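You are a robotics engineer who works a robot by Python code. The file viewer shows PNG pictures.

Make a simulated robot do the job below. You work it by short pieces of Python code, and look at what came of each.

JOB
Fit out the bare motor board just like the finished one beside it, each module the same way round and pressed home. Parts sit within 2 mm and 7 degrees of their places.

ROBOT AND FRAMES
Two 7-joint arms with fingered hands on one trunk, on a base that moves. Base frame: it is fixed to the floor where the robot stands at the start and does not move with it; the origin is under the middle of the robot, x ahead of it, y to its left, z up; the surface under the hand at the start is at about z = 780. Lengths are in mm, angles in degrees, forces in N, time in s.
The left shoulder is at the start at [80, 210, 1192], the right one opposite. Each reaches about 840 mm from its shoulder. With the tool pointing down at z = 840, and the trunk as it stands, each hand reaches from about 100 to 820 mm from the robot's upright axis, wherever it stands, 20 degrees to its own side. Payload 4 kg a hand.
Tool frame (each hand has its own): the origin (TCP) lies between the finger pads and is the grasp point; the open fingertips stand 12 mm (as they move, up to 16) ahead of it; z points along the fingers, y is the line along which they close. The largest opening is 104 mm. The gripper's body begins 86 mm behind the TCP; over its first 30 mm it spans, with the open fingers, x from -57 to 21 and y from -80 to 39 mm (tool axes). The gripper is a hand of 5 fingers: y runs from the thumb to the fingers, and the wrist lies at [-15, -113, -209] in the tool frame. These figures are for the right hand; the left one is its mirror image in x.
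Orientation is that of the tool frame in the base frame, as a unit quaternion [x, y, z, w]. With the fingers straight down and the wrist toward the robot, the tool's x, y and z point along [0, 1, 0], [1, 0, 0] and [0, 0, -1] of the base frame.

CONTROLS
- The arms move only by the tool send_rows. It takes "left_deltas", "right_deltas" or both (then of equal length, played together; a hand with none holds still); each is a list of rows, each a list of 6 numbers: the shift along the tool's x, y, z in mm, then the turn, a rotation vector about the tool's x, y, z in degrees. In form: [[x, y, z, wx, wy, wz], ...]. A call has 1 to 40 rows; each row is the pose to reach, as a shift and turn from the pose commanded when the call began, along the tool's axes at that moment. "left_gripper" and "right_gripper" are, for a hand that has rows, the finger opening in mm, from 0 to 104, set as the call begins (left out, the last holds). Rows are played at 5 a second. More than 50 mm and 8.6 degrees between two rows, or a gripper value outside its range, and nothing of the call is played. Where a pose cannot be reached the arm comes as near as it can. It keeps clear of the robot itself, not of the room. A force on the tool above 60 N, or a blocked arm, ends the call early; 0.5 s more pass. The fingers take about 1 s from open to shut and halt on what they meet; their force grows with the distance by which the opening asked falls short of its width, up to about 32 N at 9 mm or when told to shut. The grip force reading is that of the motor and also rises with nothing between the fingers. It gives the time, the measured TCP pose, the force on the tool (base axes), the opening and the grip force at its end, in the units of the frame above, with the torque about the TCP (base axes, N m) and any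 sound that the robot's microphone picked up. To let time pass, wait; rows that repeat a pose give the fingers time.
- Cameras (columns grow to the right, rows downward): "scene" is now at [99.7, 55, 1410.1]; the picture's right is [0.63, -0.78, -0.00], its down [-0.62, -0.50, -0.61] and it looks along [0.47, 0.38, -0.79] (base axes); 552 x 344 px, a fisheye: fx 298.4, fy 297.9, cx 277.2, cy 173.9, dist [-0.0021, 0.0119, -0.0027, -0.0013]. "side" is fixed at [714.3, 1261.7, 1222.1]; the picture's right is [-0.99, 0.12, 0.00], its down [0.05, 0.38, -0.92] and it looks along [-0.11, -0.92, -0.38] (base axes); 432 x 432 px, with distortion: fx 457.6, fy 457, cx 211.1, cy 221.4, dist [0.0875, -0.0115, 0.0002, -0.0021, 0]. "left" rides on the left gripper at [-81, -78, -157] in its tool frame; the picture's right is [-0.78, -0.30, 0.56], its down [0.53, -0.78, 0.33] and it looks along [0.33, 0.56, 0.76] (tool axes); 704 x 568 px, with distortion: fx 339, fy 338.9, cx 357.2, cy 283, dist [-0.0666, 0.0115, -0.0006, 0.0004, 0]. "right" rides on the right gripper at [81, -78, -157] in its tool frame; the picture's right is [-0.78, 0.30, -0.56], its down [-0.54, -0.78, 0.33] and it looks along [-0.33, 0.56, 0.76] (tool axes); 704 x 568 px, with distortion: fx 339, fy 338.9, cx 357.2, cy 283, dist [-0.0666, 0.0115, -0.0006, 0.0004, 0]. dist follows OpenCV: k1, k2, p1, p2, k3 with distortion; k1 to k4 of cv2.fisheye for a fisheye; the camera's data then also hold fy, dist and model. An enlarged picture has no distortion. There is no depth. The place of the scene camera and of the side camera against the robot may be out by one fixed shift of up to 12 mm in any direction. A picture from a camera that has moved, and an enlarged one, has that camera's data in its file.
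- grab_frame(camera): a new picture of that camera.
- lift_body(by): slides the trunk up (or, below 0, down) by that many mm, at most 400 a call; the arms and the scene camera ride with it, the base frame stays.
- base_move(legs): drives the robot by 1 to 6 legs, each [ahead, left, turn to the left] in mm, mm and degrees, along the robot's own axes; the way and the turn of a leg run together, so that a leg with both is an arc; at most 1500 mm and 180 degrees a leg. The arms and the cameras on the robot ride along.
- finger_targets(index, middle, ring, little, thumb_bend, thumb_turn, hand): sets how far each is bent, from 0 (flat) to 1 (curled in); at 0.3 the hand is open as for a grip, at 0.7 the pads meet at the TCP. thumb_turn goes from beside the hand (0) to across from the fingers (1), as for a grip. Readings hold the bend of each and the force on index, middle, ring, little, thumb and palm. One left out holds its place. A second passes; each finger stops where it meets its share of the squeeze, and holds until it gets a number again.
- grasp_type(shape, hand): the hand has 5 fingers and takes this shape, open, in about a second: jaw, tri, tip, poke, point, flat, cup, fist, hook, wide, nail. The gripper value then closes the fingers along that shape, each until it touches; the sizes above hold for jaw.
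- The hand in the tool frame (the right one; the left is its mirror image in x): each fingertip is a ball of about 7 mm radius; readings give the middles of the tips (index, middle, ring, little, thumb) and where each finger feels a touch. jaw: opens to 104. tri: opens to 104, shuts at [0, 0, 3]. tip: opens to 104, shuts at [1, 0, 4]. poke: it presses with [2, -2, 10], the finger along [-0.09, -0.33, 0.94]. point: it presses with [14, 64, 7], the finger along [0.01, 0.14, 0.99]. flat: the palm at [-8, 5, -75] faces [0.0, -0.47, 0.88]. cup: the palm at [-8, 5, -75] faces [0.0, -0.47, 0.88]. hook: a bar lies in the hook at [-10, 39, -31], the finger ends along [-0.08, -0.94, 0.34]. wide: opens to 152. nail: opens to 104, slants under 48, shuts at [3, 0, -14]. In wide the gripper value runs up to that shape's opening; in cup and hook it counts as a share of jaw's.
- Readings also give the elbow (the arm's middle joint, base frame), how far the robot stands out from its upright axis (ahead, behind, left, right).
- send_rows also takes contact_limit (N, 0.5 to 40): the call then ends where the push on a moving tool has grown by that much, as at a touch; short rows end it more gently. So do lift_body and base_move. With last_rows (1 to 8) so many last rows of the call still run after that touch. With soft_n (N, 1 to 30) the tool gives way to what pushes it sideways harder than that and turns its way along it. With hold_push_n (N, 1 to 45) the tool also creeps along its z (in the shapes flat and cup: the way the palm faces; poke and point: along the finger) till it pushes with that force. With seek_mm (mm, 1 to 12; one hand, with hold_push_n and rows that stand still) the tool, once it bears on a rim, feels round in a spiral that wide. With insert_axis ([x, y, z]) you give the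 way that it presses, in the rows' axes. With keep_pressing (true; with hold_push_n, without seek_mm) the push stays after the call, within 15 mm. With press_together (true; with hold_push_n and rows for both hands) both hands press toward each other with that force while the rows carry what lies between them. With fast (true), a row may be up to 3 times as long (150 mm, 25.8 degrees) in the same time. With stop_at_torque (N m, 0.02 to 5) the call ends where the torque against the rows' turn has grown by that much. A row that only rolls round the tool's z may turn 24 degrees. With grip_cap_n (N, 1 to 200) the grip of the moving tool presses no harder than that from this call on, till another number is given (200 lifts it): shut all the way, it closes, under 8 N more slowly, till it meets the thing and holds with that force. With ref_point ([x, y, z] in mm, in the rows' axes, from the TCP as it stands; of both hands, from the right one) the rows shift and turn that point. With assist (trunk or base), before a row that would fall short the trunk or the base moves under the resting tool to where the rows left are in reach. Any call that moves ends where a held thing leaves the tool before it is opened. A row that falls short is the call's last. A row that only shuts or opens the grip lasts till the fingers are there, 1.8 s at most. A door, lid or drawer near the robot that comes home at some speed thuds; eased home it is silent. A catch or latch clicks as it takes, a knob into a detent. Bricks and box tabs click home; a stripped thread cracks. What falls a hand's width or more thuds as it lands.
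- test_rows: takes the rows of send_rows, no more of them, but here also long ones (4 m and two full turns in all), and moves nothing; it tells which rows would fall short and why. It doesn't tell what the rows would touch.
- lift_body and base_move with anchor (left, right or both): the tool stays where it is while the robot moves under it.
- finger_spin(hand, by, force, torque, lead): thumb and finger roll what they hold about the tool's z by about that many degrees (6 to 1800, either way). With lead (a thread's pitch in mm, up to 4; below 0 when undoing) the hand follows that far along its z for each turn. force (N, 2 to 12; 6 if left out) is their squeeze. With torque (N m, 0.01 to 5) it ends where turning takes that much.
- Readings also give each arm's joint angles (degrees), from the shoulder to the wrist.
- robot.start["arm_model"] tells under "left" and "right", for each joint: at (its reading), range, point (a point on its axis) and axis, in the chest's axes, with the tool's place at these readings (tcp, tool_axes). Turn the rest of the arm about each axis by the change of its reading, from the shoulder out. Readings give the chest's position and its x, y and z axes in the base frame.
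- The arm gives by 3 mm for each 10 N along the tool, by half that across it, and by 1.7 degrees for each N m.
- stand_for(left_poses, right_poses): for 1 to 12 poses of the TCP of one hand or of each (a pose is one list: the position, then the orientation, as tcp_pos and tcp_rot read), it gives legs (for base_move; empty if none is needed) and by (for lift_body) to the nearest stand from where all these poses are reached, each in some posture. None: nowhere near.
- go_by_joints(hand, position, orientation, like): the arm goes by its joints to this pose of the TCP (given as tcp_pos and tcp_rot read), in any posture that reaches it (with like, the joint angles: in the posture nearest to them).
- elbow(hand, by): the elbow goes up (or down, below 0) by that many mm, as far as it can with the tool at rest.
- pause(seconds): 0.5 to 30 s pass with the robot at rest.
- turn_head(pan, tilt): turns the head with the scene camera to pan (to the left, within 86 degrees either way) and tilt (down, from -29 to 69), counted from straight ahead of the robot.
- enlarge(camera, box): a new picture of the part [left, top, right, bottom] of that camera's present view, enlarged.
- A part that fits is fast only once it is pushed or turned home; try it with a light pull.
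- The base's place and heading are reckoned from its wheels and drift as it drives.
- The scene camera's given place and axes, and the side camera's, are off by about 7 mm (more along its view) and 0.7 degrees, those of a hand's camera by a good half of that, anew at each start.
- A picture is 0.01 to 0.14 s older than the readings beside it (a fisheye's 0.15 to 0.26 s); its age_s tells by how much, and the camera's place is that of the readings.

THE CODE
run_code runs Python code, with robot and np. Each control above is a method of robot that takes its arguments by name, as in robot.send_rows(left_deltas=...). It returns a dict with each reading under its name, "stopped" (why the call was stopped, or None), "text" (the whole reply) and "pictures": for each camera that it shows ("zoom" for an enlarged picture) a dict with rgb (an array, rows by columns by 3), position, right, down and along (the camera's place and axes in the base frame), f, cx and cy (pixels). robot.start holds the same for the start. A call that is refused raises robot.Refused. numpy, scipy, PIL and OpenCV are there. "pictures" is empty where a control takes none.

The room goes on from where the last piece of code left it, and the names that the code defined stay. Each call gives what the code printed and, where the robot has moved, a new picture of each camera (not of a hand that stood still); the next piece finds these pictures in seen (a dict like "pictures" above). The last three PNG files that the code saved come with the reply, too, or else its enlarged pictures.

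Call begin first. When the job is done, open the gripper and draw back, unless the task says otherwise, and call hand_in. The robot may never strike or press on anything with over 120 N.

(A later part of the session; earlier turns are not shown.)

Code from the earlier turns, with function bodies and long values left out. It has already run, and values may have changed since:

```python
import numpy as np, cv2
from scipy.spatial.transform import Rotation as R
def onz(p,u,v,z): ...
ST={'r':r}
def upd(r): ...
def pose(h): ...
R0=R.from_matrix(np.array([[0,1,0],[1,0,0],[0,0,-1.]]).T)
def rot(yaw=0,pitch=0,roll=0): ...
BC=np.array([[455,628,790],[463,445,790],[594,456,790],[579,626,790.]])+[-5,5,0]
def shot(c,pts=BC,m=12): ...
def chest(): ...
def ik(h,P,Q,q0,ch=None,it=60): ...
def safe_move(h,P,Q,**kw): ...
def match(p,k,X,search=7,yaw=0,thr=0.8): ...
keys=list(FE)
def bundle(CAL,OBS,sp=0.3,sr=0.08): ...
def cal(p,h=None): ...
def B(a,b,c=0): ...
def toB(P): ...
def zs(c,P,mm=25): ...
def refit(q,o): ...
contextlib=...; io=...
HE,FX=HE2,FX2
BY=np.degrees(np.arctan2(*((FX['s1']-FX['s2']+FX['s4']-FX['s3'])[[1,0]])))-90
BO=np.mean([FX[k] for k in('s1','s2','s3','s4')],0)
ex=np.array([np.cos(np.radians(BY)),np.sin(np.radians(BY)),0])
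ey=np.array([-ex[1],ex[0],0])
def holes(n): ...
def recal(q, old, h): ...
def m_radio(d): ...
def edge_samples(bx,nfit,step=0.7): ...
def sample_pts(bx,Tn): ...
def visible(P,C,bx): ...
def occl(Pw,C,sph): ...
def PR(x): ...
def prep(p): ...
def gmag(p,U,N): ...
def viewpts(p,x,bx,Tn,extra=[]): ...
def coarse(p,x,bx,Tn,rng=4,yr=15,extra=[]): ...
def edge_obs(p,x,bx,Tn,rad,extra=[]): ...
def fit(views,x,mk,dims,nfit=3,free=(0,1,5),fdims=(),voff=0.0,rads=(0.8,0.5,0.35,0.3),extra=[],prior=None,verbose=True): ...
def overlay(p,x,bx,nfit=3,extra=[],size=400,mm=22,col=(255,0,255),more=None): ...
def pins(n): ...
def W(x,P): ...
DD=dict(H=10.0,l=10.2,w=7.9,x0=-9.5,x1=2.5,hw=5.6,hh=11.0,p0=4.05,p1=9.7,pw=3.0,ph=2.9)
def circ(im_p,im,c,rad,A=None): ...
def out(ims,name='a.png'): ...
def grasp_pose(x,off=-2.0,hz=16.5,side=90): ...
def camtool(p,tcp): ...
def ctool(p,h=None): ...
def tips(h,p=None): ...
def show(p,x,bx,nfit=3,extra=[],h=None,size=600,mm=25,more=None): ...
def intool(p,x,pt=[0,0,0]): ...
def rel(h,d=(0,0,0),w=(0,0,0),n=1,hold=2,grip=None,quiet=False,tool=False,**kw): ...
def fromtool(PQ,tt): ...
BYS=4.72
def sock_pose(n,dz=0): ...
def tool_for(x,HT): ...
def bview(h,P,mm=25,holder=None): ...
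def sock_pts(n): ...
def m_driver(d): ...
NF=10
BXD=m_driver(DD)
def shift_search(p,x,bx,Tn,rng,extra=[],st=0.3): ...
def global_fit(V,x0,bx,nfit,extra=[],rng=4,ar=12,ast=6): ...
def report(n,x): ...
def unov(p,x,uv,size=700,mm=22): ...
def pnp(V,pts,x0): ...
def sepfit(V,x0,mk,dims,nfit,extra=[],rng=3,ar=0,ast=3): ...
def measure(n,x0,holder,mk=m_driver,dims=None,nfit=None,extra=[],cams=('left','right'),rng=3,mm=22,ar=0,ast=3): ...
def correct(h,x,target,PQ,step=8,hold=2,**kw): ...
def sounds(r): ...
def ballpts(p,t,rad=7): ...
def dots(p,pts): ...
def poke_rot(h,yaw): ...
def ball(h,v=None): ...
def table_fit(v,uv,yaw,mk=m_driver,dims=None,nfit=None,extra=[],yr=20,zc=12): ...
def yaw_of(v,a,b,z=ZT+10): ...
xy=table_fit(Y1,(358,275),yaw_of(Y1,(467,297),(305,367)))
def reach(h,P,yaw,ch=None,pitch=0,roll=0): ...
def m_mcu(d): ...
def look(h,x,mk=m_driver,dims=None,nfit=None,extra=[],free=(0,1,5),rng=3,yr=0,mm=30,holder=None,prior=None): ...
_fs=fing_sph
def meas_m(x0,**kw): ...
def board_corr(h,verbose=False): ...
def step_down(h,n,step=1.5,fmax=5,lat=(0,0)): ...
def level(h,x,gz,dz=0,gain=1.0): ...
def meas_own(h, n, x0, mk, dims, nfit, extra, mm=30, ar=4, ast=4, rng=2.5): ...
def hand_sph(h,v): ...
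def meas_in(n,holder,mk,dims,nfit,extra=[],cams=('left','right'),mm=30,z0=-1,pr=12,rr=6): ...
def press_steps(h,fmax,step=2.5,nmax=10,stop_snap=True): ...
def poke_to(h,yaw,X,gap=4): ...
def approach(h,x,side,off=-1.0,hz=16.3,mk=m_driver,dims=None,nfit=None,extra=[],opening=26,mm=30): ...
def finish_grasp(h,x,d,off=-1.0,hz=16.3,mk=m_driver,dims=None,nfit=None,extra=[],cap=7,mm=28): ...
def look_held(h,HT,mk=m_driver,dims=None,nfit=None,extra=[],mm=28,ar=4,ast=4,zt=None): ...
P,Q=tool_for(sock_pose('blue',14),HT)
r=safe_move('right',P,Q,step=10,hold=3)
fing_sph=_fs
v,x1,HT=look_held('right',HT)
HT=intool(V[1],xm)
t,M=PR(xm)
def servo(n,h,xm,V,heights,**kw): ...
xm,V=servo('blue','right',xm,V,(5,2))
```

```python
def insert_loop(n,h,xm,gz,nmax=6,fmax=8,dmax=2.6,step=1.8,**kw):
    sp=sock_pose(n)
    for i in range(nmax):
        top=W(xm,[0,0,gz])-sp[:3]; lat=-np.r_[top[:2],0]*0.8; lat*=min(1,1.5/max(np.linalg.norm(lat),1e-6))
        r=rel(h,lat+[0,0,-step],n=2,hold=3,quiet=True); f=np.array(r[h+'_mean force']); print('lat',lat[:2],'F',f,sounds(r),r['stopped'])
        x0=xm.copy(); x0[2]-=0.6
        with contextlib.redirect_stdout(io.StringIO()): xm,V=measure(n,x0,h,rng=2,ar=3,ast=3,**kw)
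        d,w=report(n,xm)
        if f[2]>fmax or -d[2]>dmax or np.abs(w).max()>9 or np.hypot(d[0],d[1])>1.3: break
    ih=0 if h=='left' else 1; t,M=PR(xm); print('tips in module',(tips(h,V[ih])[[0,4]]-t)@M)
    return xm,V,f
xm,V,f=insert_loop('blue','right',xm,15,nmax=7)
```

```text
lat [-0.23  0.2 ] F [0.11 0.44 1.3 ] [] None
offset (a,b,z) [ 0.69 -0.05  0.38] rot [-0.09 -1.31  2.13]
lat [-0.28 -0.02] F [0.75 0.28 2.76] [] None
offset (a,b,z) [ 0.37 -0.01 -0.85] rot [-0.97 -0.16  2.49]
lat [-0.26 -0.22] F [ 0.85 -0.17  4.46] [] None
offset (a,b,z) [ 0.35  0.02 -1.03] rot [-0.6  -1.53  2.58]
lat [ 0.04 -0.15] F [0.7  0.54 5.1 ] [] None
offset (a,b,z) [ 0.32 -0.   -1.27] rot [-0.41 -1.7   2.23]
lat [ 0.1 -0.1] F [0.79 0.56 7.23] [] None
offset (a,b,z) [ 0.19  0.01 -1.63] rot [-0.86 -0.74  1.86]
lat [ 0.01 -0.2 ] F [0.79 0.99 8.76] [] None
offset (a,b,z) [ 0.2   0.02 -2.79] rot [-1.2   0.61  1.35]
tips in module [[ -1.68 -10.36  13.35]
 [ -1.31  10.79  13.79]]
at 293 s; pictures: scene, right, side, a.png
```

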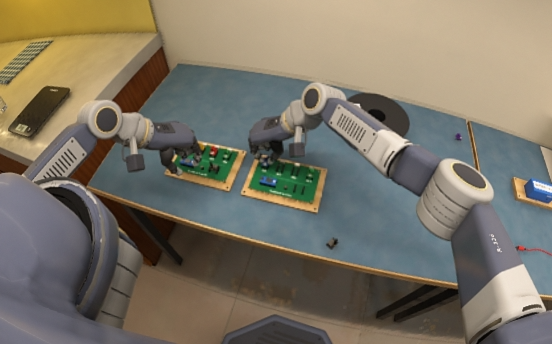

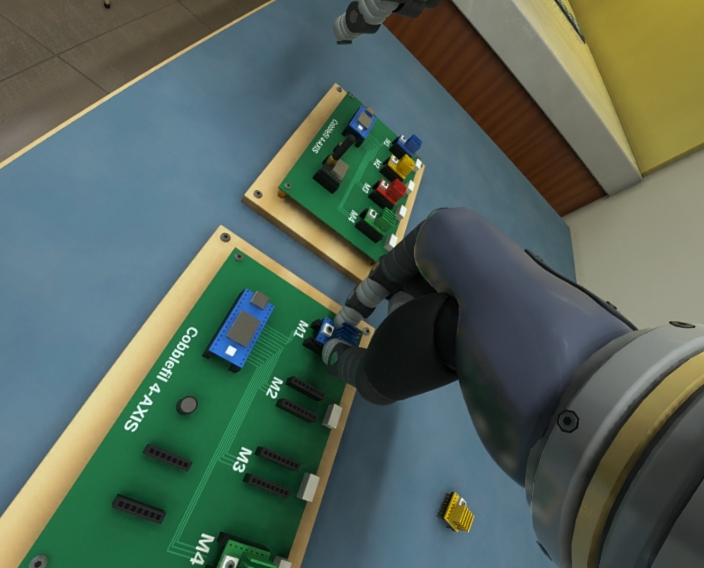

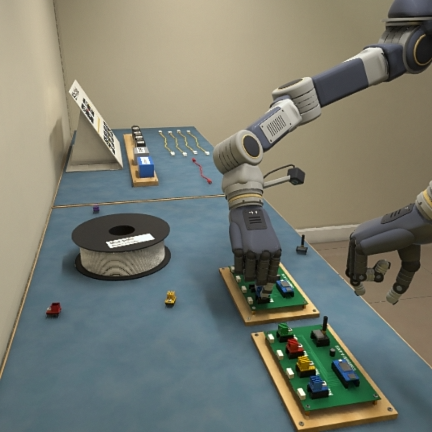

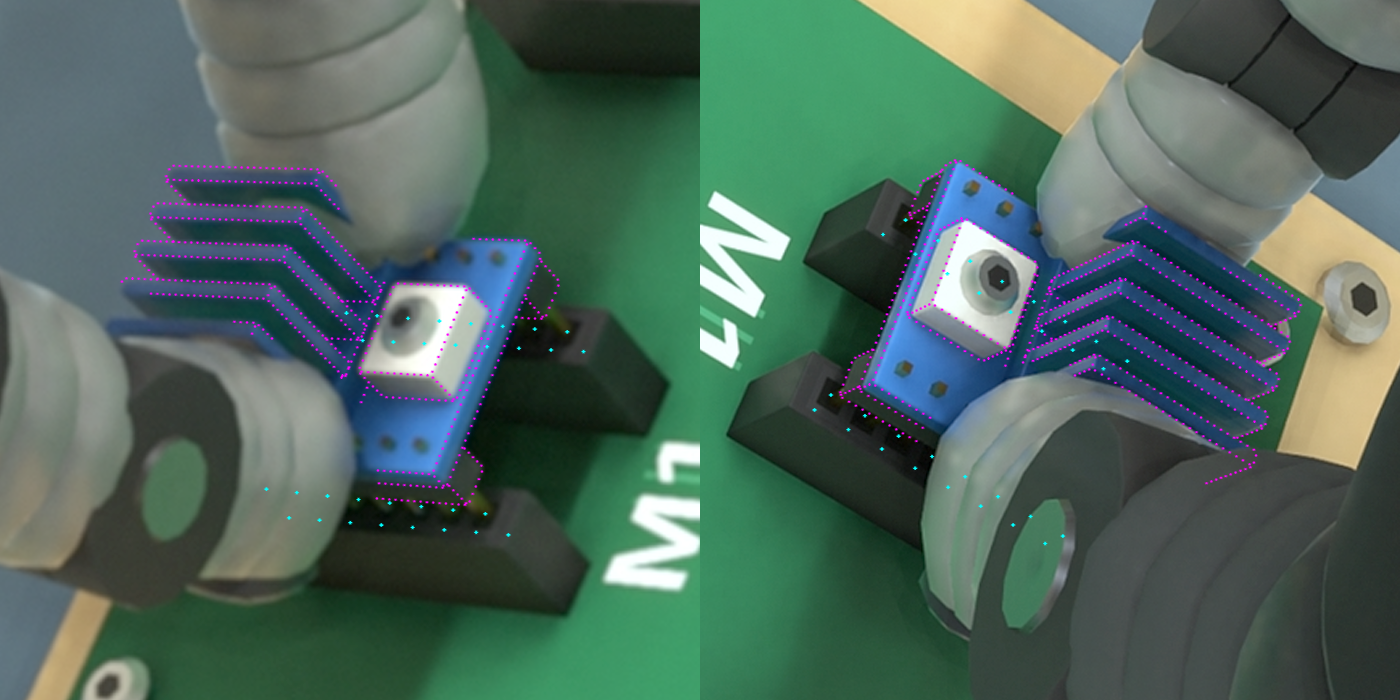

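```python
xm,V,f=insert_loop('blue','right',xm,14,nmax=5,fmax=14.5,dmax=5.5)
```

```text
lat [-0.28 -0.27] F [ 0.63  0.32 10.7 ] [] None
offset (a,b,z) [ 0.09  0.02 -3.29] rot [-1.46  2.95  0.99]
lat [-0.64 -0.31] F [ 0.83 -0.44  9.94] ['heard: snap'] None
offset (a,b,z) [-0.07 -0.03 -6.28] rot [-0.53  0.53  0.66]
tips in module [[-2.2  -9.77 13.32]
 [-1.88 10.97 14.04]]
at 295 s; pictures: scene, right, side, a.png
```

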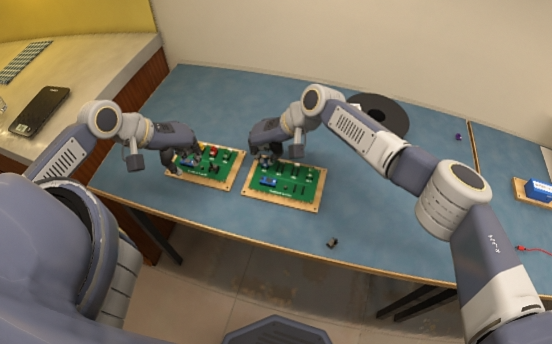

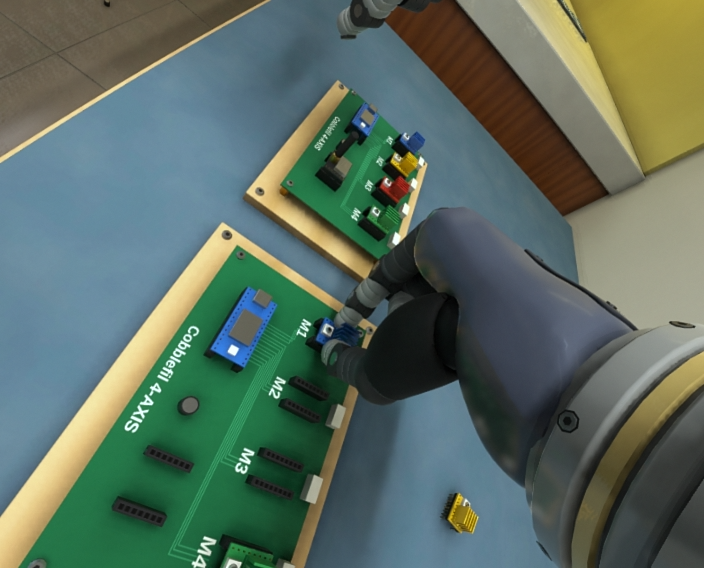

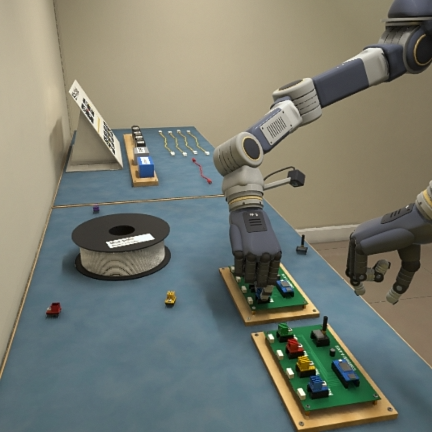

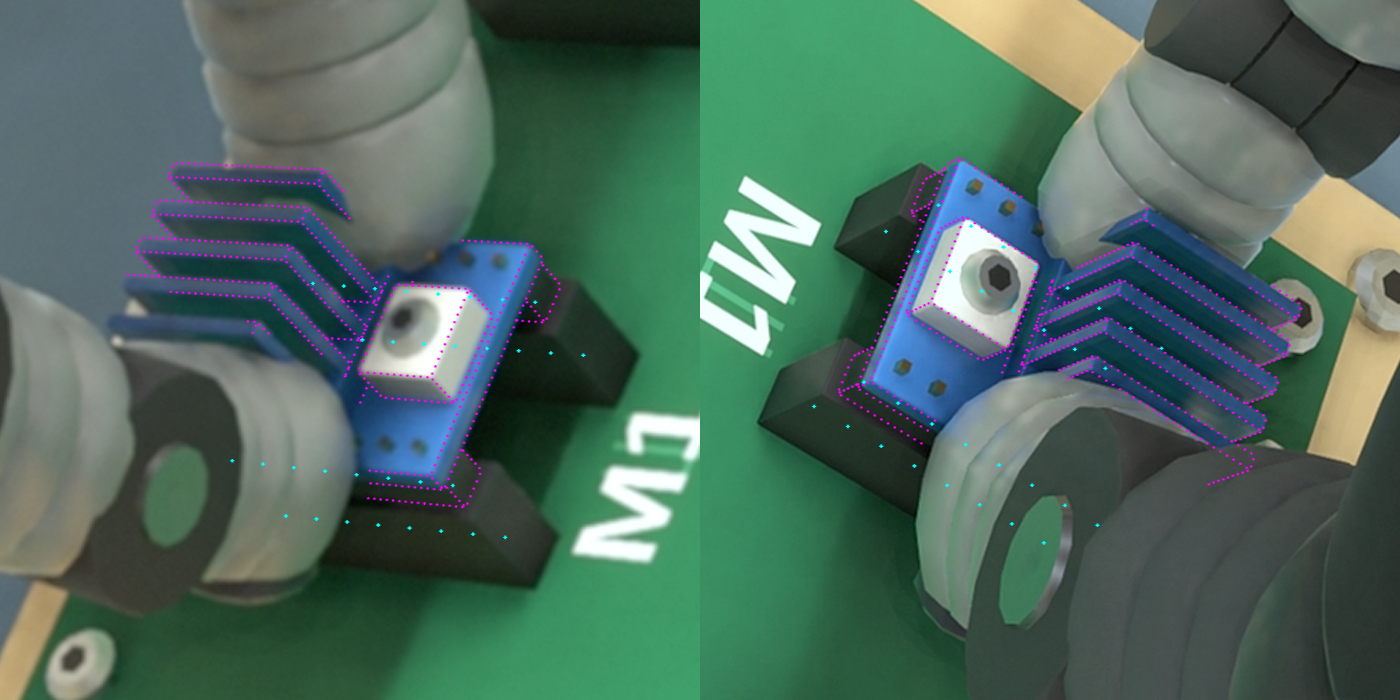

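```python
def release(h,opening=21,up=30):
    for i in range(5):
        r=rel(h,[0,0,2.0],n=1,hold=3,quiet=True); f=r[h+'_mean force']; print(f)
        if f[2]<2.5: break
    r=rel(h,hold=4,grip=opening); print(sounds(r))
    r=rel(h,[0,0,up],n=4,hold=2); print(sounds(r))
release('right')
xm,V=measure('blue',sock_pose('blue',-6.2),'right',rng=2)
c,A=chest(); print(c)
def rot2(yaw,tilt): return rot(yaw)*R.from_euler('y',tilt,degrees=True)
def reachQ(h,P,Q,ch):
    best=None
    for q0 in ([50,50,-75,90,60,-70,-20],[20,60,-70,50,20,-70,50],[0,60,-70,50,80,-70,-60]):
        q,e,mg,el=ik(h,P,Q,q0,ch,45)
        if best is None or (e<1,mg)>(best[1]<1,best[2]): best=(q,e,mg,el)
        if e<1 and mg>20: break
    return best
print(rot2(83,-20).apply([0,0,1]),rot2(-97,20).apply([0,0,1]))
for dc in([130,100,-80],[170,100,-80],[170,0,-80]):
    for nm,h,P,Q in(('red R',"right",[889,579,798],rot2(83,-25)),('red L','left',[889,579,798],rot2(-97,25)),('yel R','right',[691,574,798],rot(-15.5)),('M2 R','right',[538,579,830],rot(95)),('M3 L','left',[541,541,830],rot(-85)),('M3 R','right',[541,541,830],rot(95))):
        q,e,mg,el=reachQ(h,P,Q,(c+dc,A)); print(dc,nm,q.round(),round(e),round(mg),el.round())
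```

```text
[0.67, -0.04, 7.39]
[0.75, 0.79, 4.1]
[1.19, 1.42, 0.95]
right t 300.1 pos [537.1 615.6 818.9] ypr [95.51 -0.39  1.51] F [0.1, -0.3, -0.4] w 19.4 gf 0.0 stop None
[]
right t 301.4 pos [537.9 616.  850.3] ypr [95.51 -0.39  1.51] F [0.2, 0.7, -0.5] w 19.4 gf 0.2 stop None
[]
left board ['M1', 'M2', 'M3', 'M4', 'Cob', 'AX', 's1', 's3', 's4', 'w3'] dx [ 0.05  0.41  0.38 -0.05  0.11  0.01] res 0.46
right board ['M1', 'M2', 'M3', 'M4', 'Cob', 'AX', 's1', 's3', 's4'] dx [ 0.47 -0.75  0.5  -0.06  0.02  0.07] res 0.64
tri err [0.08 0.08] rot spread [-0.18  0.16  0.01]
offset (a,b,z) [-0.12 -0.01 -6.23] rot [-0.9   0.32  0.24]
[  31.1  399.3 1182.9]
[ 0.34 -0.04 -0.94] [ 0.34 -0.04 -0.94]
[130, 100, -80] red R [-18.  79. -50.   2.  83. -47. -89.] 13 0 [ 524.  366. 1035.]
[130, 100, -80] red L [  -2.   80.  -47.    2.   90.  -67. -118.] 27 0 [ 531.  719. 1036.]
[130, 100, -80] yel R [ -7.  62. -70.  72.  20. -95.  83.] 0 20 [503. 303. 956.]
[130, 100, -80] M2 R [ 19.  62. -77.  96.  78. -70. -25.] 0 45 [484. 188. 958.]
[130, 100, -80] M3 L [ 45.  61. -83. 108.  80. -72. -28.] 0 39 [407. 908. 954.]
[130, 100, -80] M3 R [ 27.  62. -79.  99.  81. -71. -29.] 0 44 [469. 156. 959.]
[170, 100, -80] red R [ -4.  70. -61.  34.  74. -48. -65.] 0 32 [560. 295. 992.]
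[170, 100, -80] red L [  13.   69.  -56.   34.   88.  -65. -100.] 0 32 [542. 790. 983.]
[170, 100, -80] yel R [ -4.  71. -87.  80.  34. -95.  98.] 0 20 [ 564.  290. 1002.]
[170, 100, -80] M2 R [ 20.  60. -80. 104.  73. -70. -18.] 0 43 [518. 183. 951.]
[170, 100, -80] M3 L [ 49.  59. -87. 117.  77. -72. -23.] 0 30 [430. 917. 947.]
[170, 100, -80] M3 R [ 29.  60. -82. 107.  77. -71. -22.] 0 40 [500. 149. 952.]
[170, 0, -80] red R [-30.  81. -52.   2.  80. -41. -79.] 62 0 [ 543.  324. 1042.]
[170, 0, -80] red L [  22.   70.  -55.   30.   91.  -72. -110.] 0 28 [529. 729. 989.]
[170, 0, -80] yel R [-25.  70. -76.  57.  29. -94.  94.] 0 21 [543. 291. 996.]
[170, 0, -80] M2 R [ -1.  62. -74.  89.  69. -67. -13.] 0 48 [545. 178. 959.]
[170, 0, -80] M3 L [ 70.  63. -89. 117.  90. -74. -42.] 0 30 [347. 869. 967.]
[170, 0, -80] M3 R [  7.  61. -76.  95.  71. -69. -15.] 0 46 [538. 142. 955.]
at 301 s; pictures: scene, right, side, a.png
```

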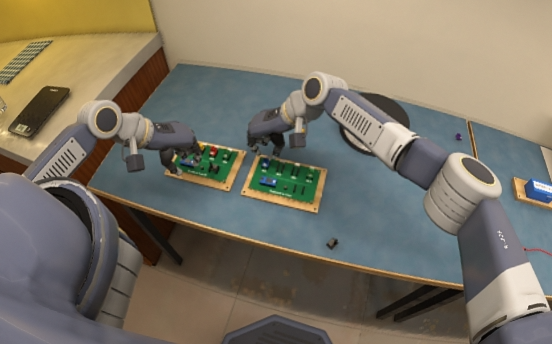

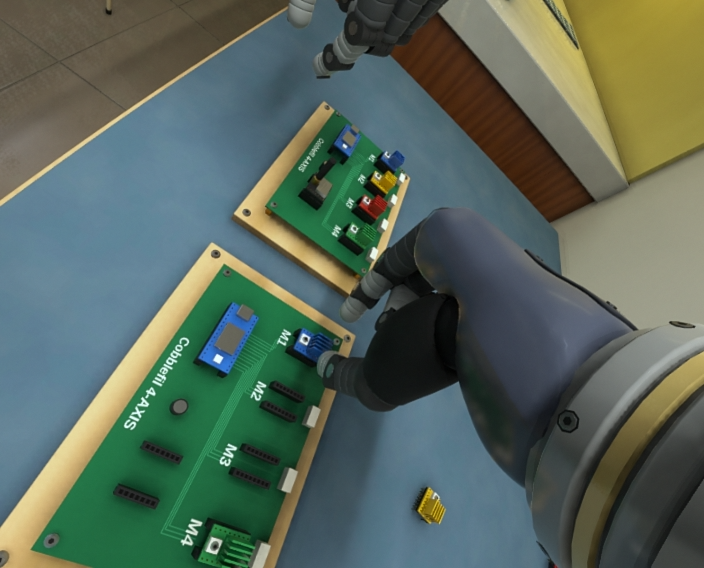

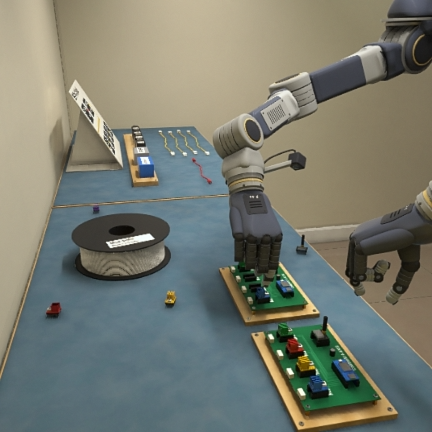

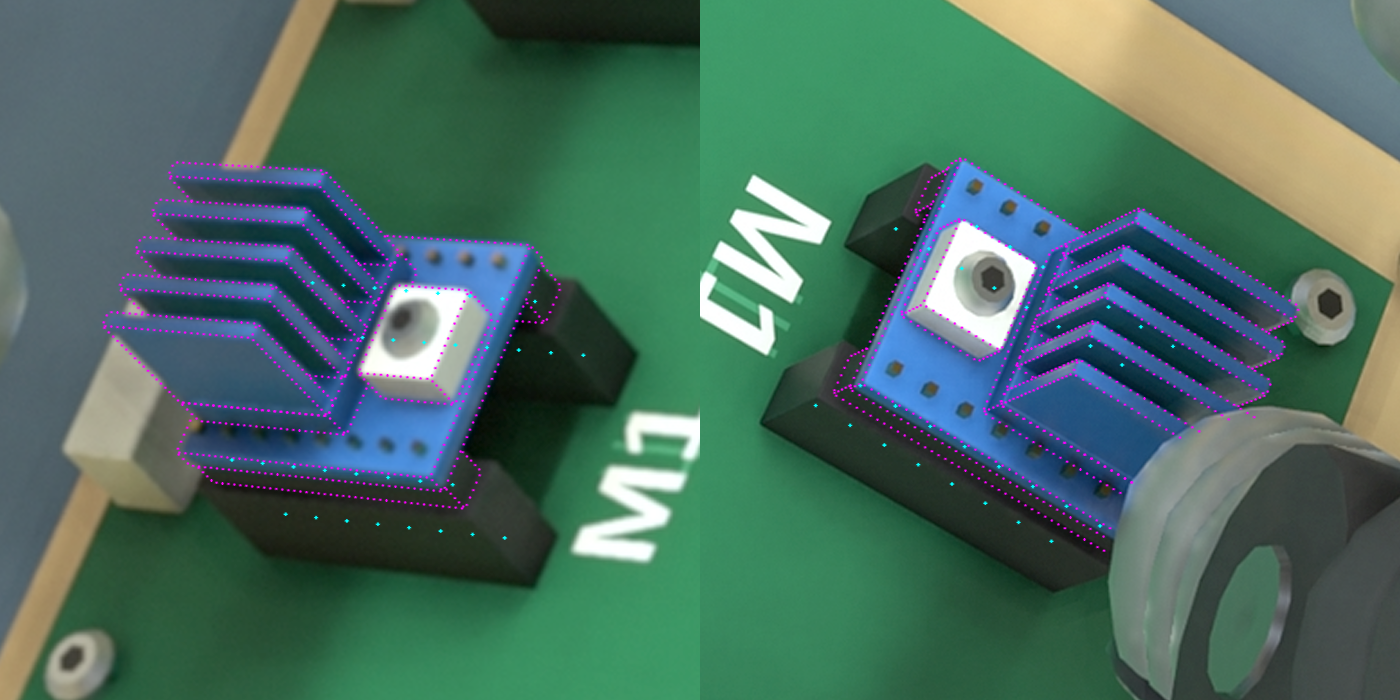

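```python
r=rel('right',[0,0,50],n=2,hold=0)
r=safe_move('right',[470,300,1010],rot(50),hold=0)
r=safe_move('left',[450,720,1010],rot(-40),hold=0)
r=upd(robot.base_move(legs=[[0,100,0],[100,0,0]])); print(r['stopped'],r['robot x, y, heading'],r['stands out'],r['left_elbow'],r['right_elbow'],r['chest position'])
r=upd(robot.turn_head(pan=0,tilt=69))
```

```text
right t 302.3 pos [538.8 615.1 901.9] ypr [95.51 -0.39  1.51] F [0.2, -1.0, -1.0] w 19.4 gf 0.2 stop None
right t 304.7 pos [ 470.4  297.2 1009.7] ypr [50.12 -0.11 -0.04] F [1.2, -0.6, 0.2] w 19.5 gf 0.0 stop None
left t 306.5 pos [ 446.7  720.  1010.4] ypr [-39.95   0.31  -0.15] F [0.6, 0.4, -0.1] w 24.5 gf 0.1 stop None
None [126.9, 498.7, 0.5] [504.0, 270.0, 569.0, 528.0] [193.2, 1006.5, 1162.3] [370.6, 33.1, 1191.4] [130.5, 496.8, 1180.2]
at 310 s; pictures: scene, right, left, side
```

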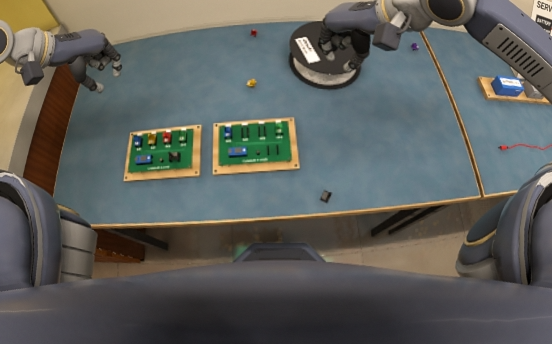

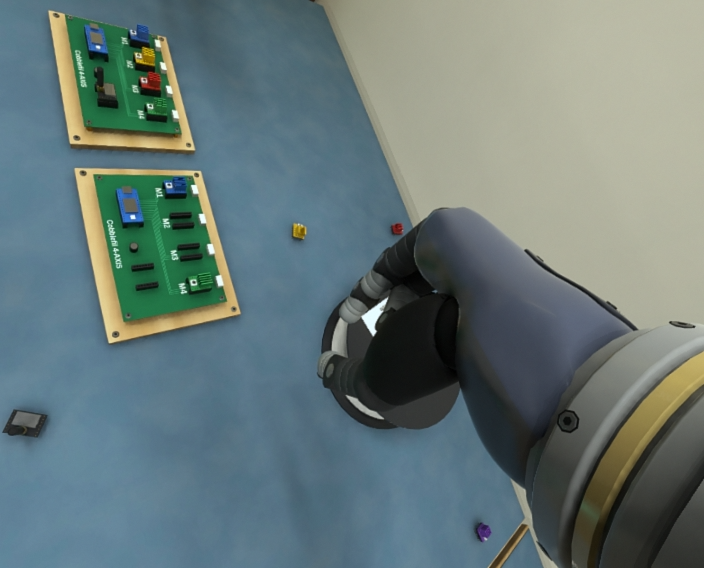

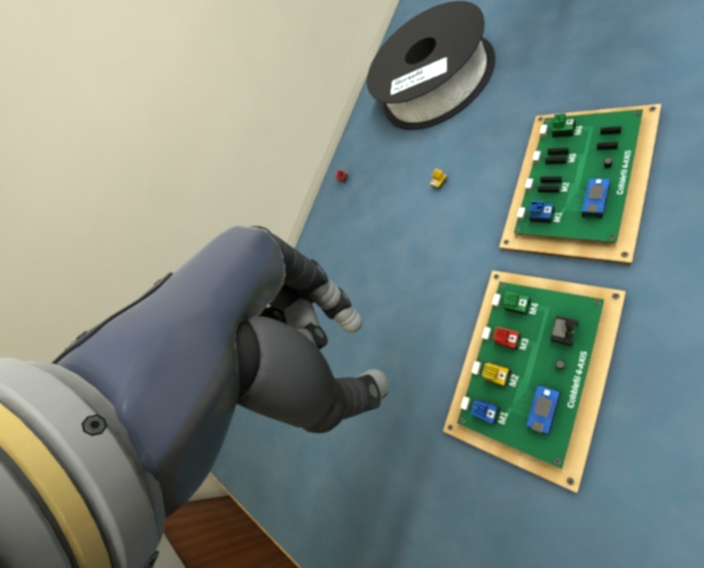

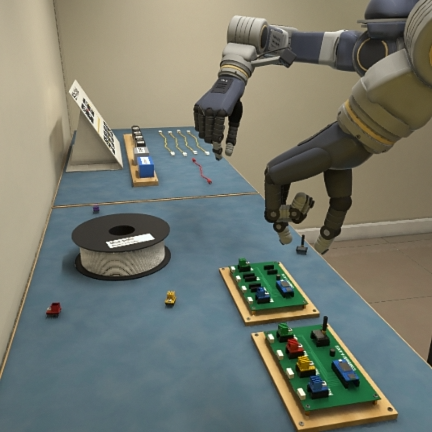

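```python
r=upd(robot.base_move(legs=[[75,0,0]])); print(r['stopped'],r['robot x, y, heading'],r['stands out'],r['left_force'],r['right_force'])
r=upd(robot.lift_body(by=-75)); print(r['stopped'],r['left_elbow'],r['right_elbow'],r['chest position'],r['left_tcp_pos'],r['right_tcp_pos'])
def reloc(hands=('left','right')):
    global FX,BO,ex,ey,BY,BYS,BC
    A_=[];B_=[]
    for h in hands:
        q=cal(shot(h,m=25))
        for k in keys:
            m=match(q,k,FX[k],12,thr=0.8)
            if m is not None and k[0] not in 'sw': A_.append(FX[k]); B_.append(onz(q,*m[0],FX[k][2])); print(h,k,B_[-1]-A_[-1])
    A_=np.array(A_);B_=np.array(B_); ca,cb=A_.mean(0),B_.mean(0); a=A_-ca;b=B_-cb
    th=np.arctan2((a[:,0]*b[:,1]-a[:,1]*b[:,0]).sum(),(a[:,:2]*b[:,:2]).sum()); Rz=R.from_euler('z',th); print('shift',cb-ca,'turn',np.degrees(th))
    T_=lambda X: Rz.apply(X-ca)+cb
    FX={k:T_(v) for k,v in FX.items()}; BO=T_(BO); ex=Rz.apply(ex); ey=Rz.apply(ey); BY+=np.degrees(th); BYS+=np.degrees(th); BC=T_(BC)
    return T_
r=safe_move('right',[590,430,920],rot(45),hold=2)
r=safe_move('left',[600,770,920],rot(-50),hold=2)
T_=reloc()
board_corr('left'); board_corr('right')
```

```text
None [204.4, 498.7, 0.3] [504.0, 270.0, 570.0, 528.0] [0.7, 1.0, -0.5] [-0.1, 0.5, 0.5]
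None [267.5, 1007.1, 1086.7] [446.6, 32.9, 1115.3] [206.1, 497.0, 1104.0] [622.7, 819.3, 935.9] [645.4, 399.1, 933.5]
right t 315.3 pos [590.9 429.4 918.6] ypr [44.97  0.09 -0.21] F [0.1, 0.6, 0.0] w 19.5 gf 0.0 stop None
left t 316.1 pos [600.1 771.4 918.9] ypr [-50.23   0.    -0.  ] F [0.0, 0.2, -0.8] w 24.5 gf 0.1 stop None
left M1 [ 1.49 -1.47  0.  ]
left M2 [ 1.49 -1.48  0.  ]
left M3 [ 1.43 -1.53  0.  ]
left M4 [ 1.36 -1.63  0.  ]
left Cob [ 1.42 -1.39  0.  ]
left AX [ 1.38 -1.43  0.  ]
right M1 [ 1.15 -2.13  0.  ]
right M2 [ 1.11 -2.04  0.  ]
right M3 [ 1.06 -1.94  0.  ]
right M4 [ 1.   -1.86  0.  ]
right Cob [ 1.25 -1.97  0.  ]
right AX [ 1.19 -1.89  0.  ]
shift [ 1.28 -1.73  0.  ] turn -0.07788102010172253
left board ['M1', 'M2', 'M3', 'M4', 'Cob', 'AX', 's4', 'w2', 'w3'] dx [ 0.14 -0.54  0.12 -0.04  0.02  0.02] res 0.61
right board ['M1', 'M2', 'M3', 'M4', 'Cob', 'AX', 's1', 's2', 's3', 's4', 'w2', 'w3'] dx [ 0.45 -0.16 -0.43 -0.01 -0.01  0.02] res 0.39
at 316 s; pictures: scene, right, left, side, 880_zoom.png, 882_zoom.png, 884_zoom.png
```

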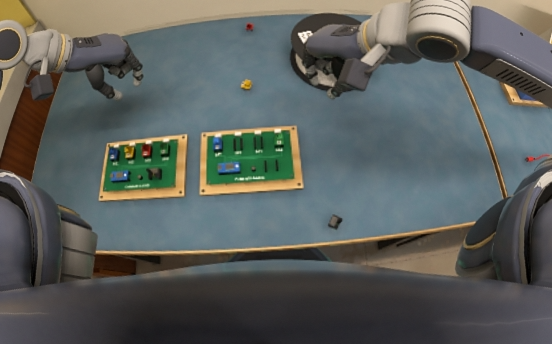

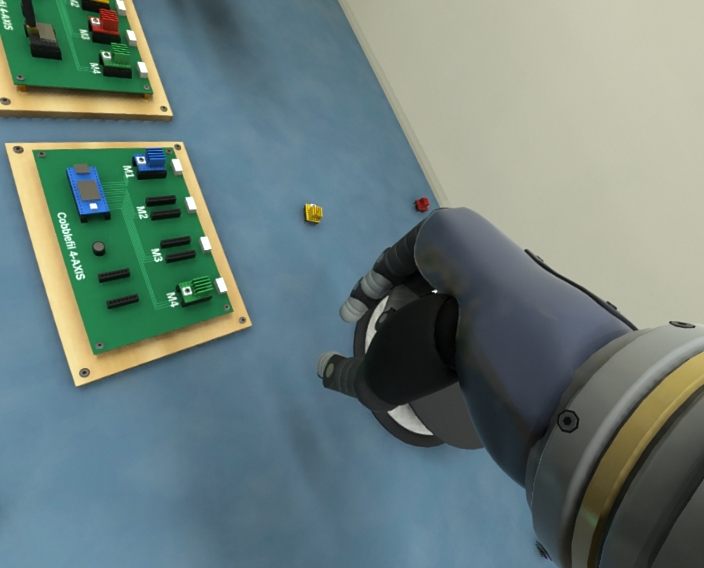

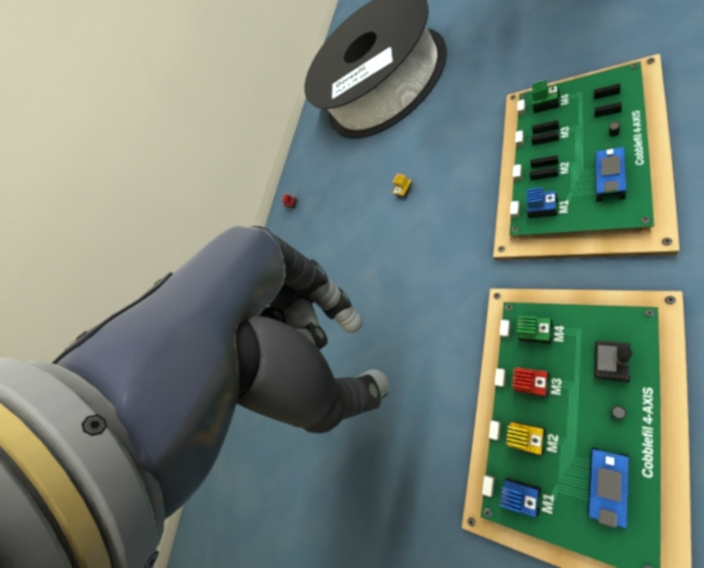

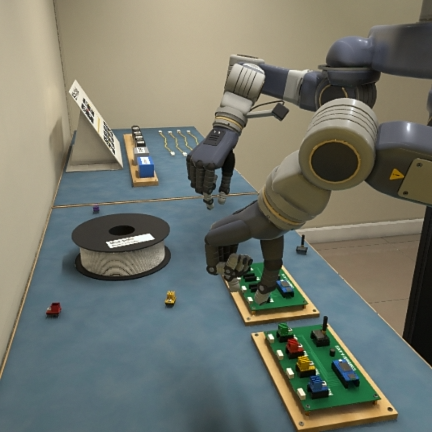

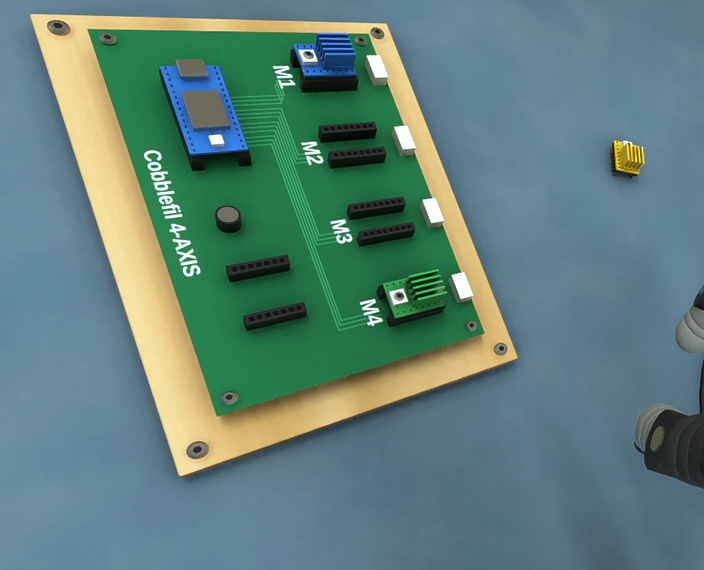

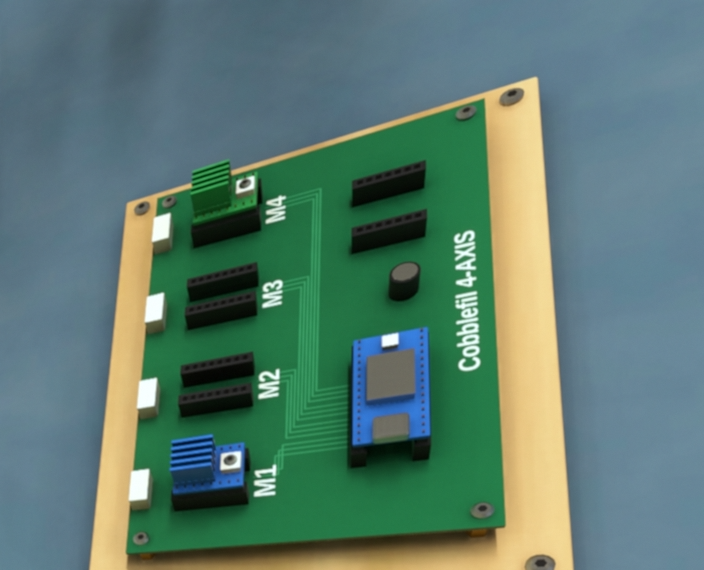

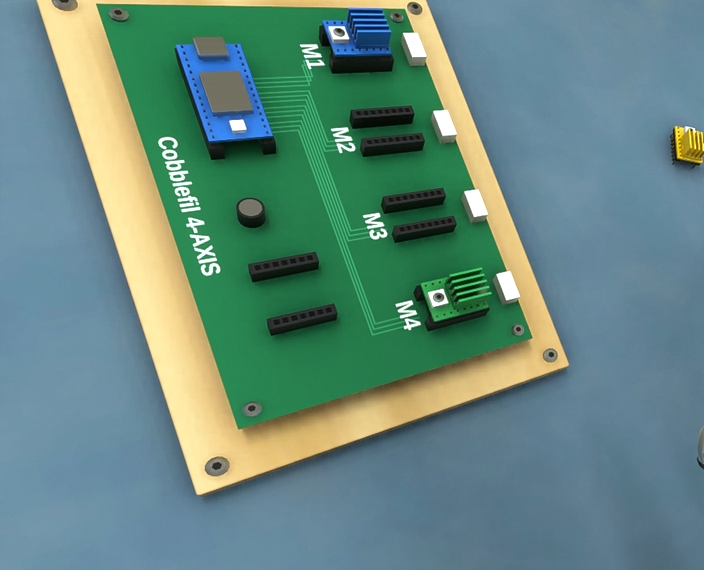

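```python
ZT=777.5
r=safe_move('left',[560,880,940],rot(-40)); print(r['left_elbow'])
xy2=np.r_[T_(xy[:3]),0,0,xy[5]]; xy2[2]=ZT
r=safe_move('right',[660,550,900],rot(0),hold=0,grip=26); print(r['right_joint angles'],r['right_elbow'])
v,xy2,d=approach('right',xy2,-90,off=-0.8,hz=15.8)
print(ST['r']['right_elbow'])
```

```text
left t 317.5 pos [559.3 876.1 939.9] ypr [-39.95  -0.2   -0.16] F [-0.2, -0.8, -0.3] w 24.4 gf 0.1 stop None
[194.0, 992.7, 1063.1]
right t 319.5 pos [657.8 551.6 900.8] ypr [0.   0.   0.16] F [-0.4, 0.2, -0.3] w 23.7 gf 0.0 stop None
[6.5, 99.2, -93.5, 99.5, 61.3, -87.6, 95.4] [577.2, 238.8, 1139.9]
right t 321.1 pos [693.1 569.7 842.6] ypr [-15.69  -0.05  -0.25] F [-0.2, 0.8, 0.7] w 23.8 gf 0.1 stop None
right t 322.4 pos [692.9 571.4 819.1] ypr [-15.11   0.05   0.25] F [0.1, 0.4, -0.6] w 23.8 gf 0.0 stop None
[-3.8, 86.9, -101.3, 82.9, 52.4, -88.0, 107.3]
fit [690.8  571.46 778.8    0.     0.    74.44] n [577] medres 0.032799999999999996
d [-2.11  0.16 20.1 ] dyaw 0.46406701389614113
right t 323.2 pos [692.4 570.3 808.8] ypr [-15.69  -0.34   0.12] F [0.2, -0.3, 0.5] w 23.8 gf 0.1 stop None
fit [693.25 571.48 778.02   0.     0.    74.53] n [605] medres 0.0344
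d [-0.14 -0.18 10.41]
[585.5, 291.4, 1082.2]
at 323 s; pictures: scene, right, left, side, a.png
```

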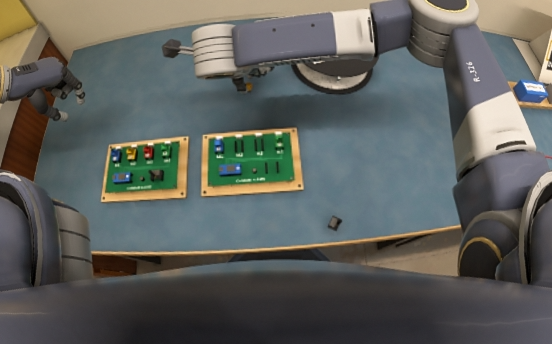

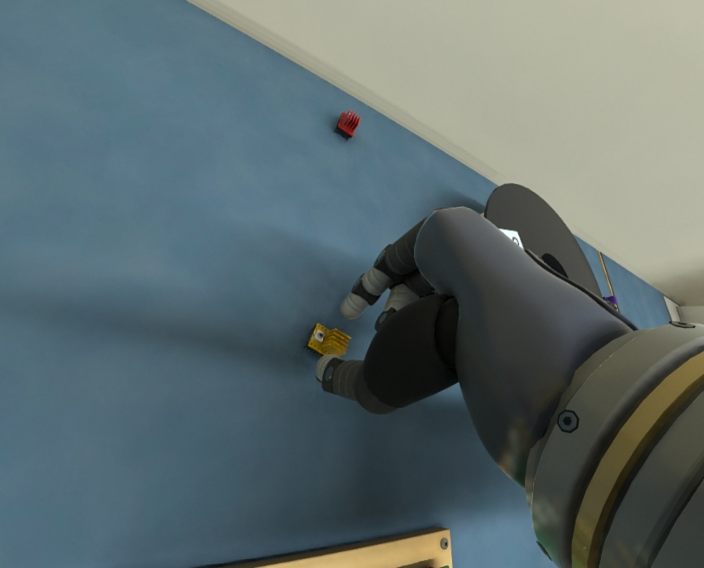

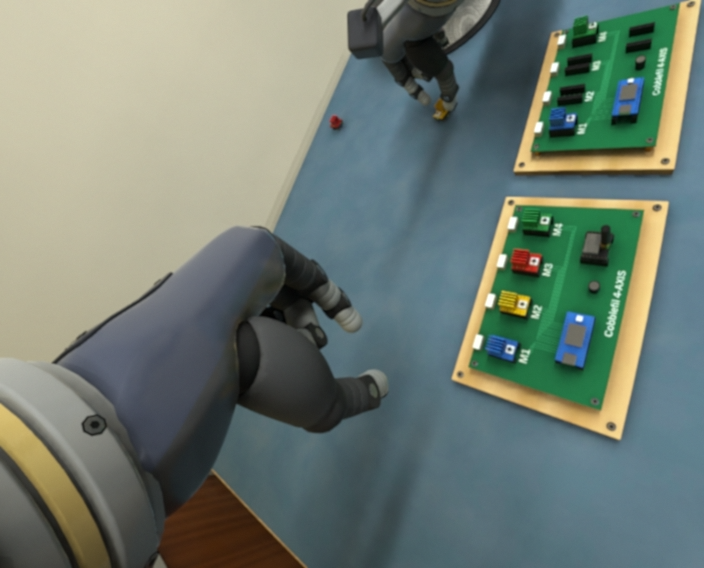

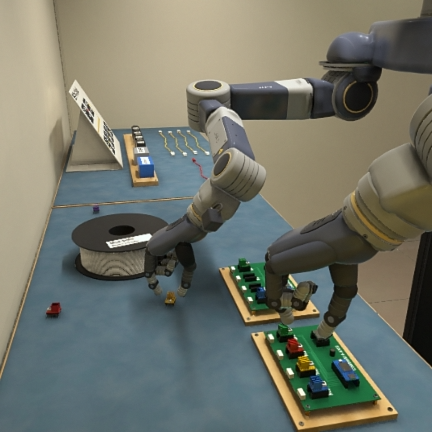

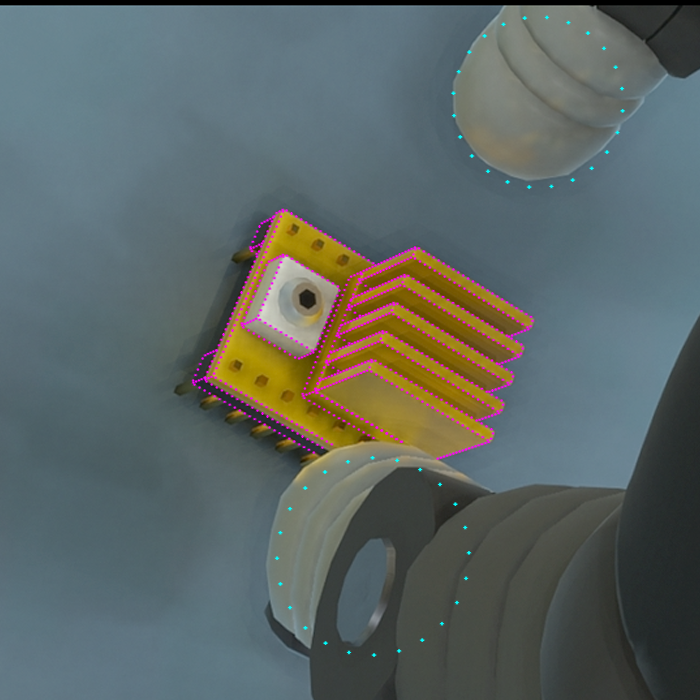

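```python
HT=finish_grasp('right',xy2,d-[0,0,0.5],off=-0.8,hz=16.3)
r=rel('right',[0,0,24],n=4,hold=1)
r=rel('right',[0,0,60],n=3,hold=1); print(r['right_finger forces'])
v,x1,HT=look_held('right',HT)
out([show(v,x1,BXD,NF,h='right',mm=24,size=700)],'b.png')
```

```text
right t 324.8 pos [693.5 569.2 799.8] ypr [-15.69  -0.34   0.12] F [0.3, -0.1, 0.0] w 23.8 gf 0.0 stop None
fit [692.5  571.96 777.93   0.     0.    74.38] n [640] medres 0.032
d [ 1.18 -1.01  0.24]
right t 325.7 pos [693. 570. 800.] ypr [-15.69  -0.34   0.12] F [0.8, 0.3, -0.1] w 23.8 gf 0.1 stop None
fit [691.65 571.91 780.26   0.     0.    74.39] n [653] medres 0.0352
d [-0.59 -0.37  0.7 ]
right t 327.9 pos [693. 570. 800.] ypr [-15.69  -0.34   0.12] F [0.5, -0.8, 0.5] w 4.9 gf 6.8 stop None
[7.3, 0.0, 0.1, 0.0, 7.3, 0.1] [[0.1, 8.7, 3.6], [-8.6, -2.5, -56.7], [-25.5, -5.6, -63.8], [-36.4, -7.0, -68.4], [0.2, -11.3, 3.3]] [[1.3, 5.2, 4.1], None, None, None, [0.2, -6.0, 4.2]] [-0.02, -0.08, 0.15]
fit [692.02 571.81 780.17   1.31   0.03  76.58] n [333] medres 0.0352
in tool [ 0.15 -0.36 20.61] turned [ 1.32 -0.05 -2.18]
tips in module [[-0.46 -8.59 17.24]
 [ 0.39 11.39 17.01]]
right t 329.7 pos [691.4 569.8 822.5] ypr [-15.69  -0.34   0.12] F [0.1, 0.0, 0.7] w 4.9 gf 7.6 stop None
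right t 330.7 pos [692.7 570.7 880.8] ypr [-15.69  -0.34   0.12] F [0.4, 0.7, -0.7] w 4.9 gf 6.9 stop None
[7.2, 0.2, 0.1, 0.1, 7.3, 0.1]
fit [692.97 571.93 859.7    1.31  -0.15  76.55] n [340] medres 0.0368
in tool [ 0.16 -0.36 20.61] turned [ 0.09  0.12 -0.07]
at 331 s; pictures: scene, right, side, a.png, b.png
```

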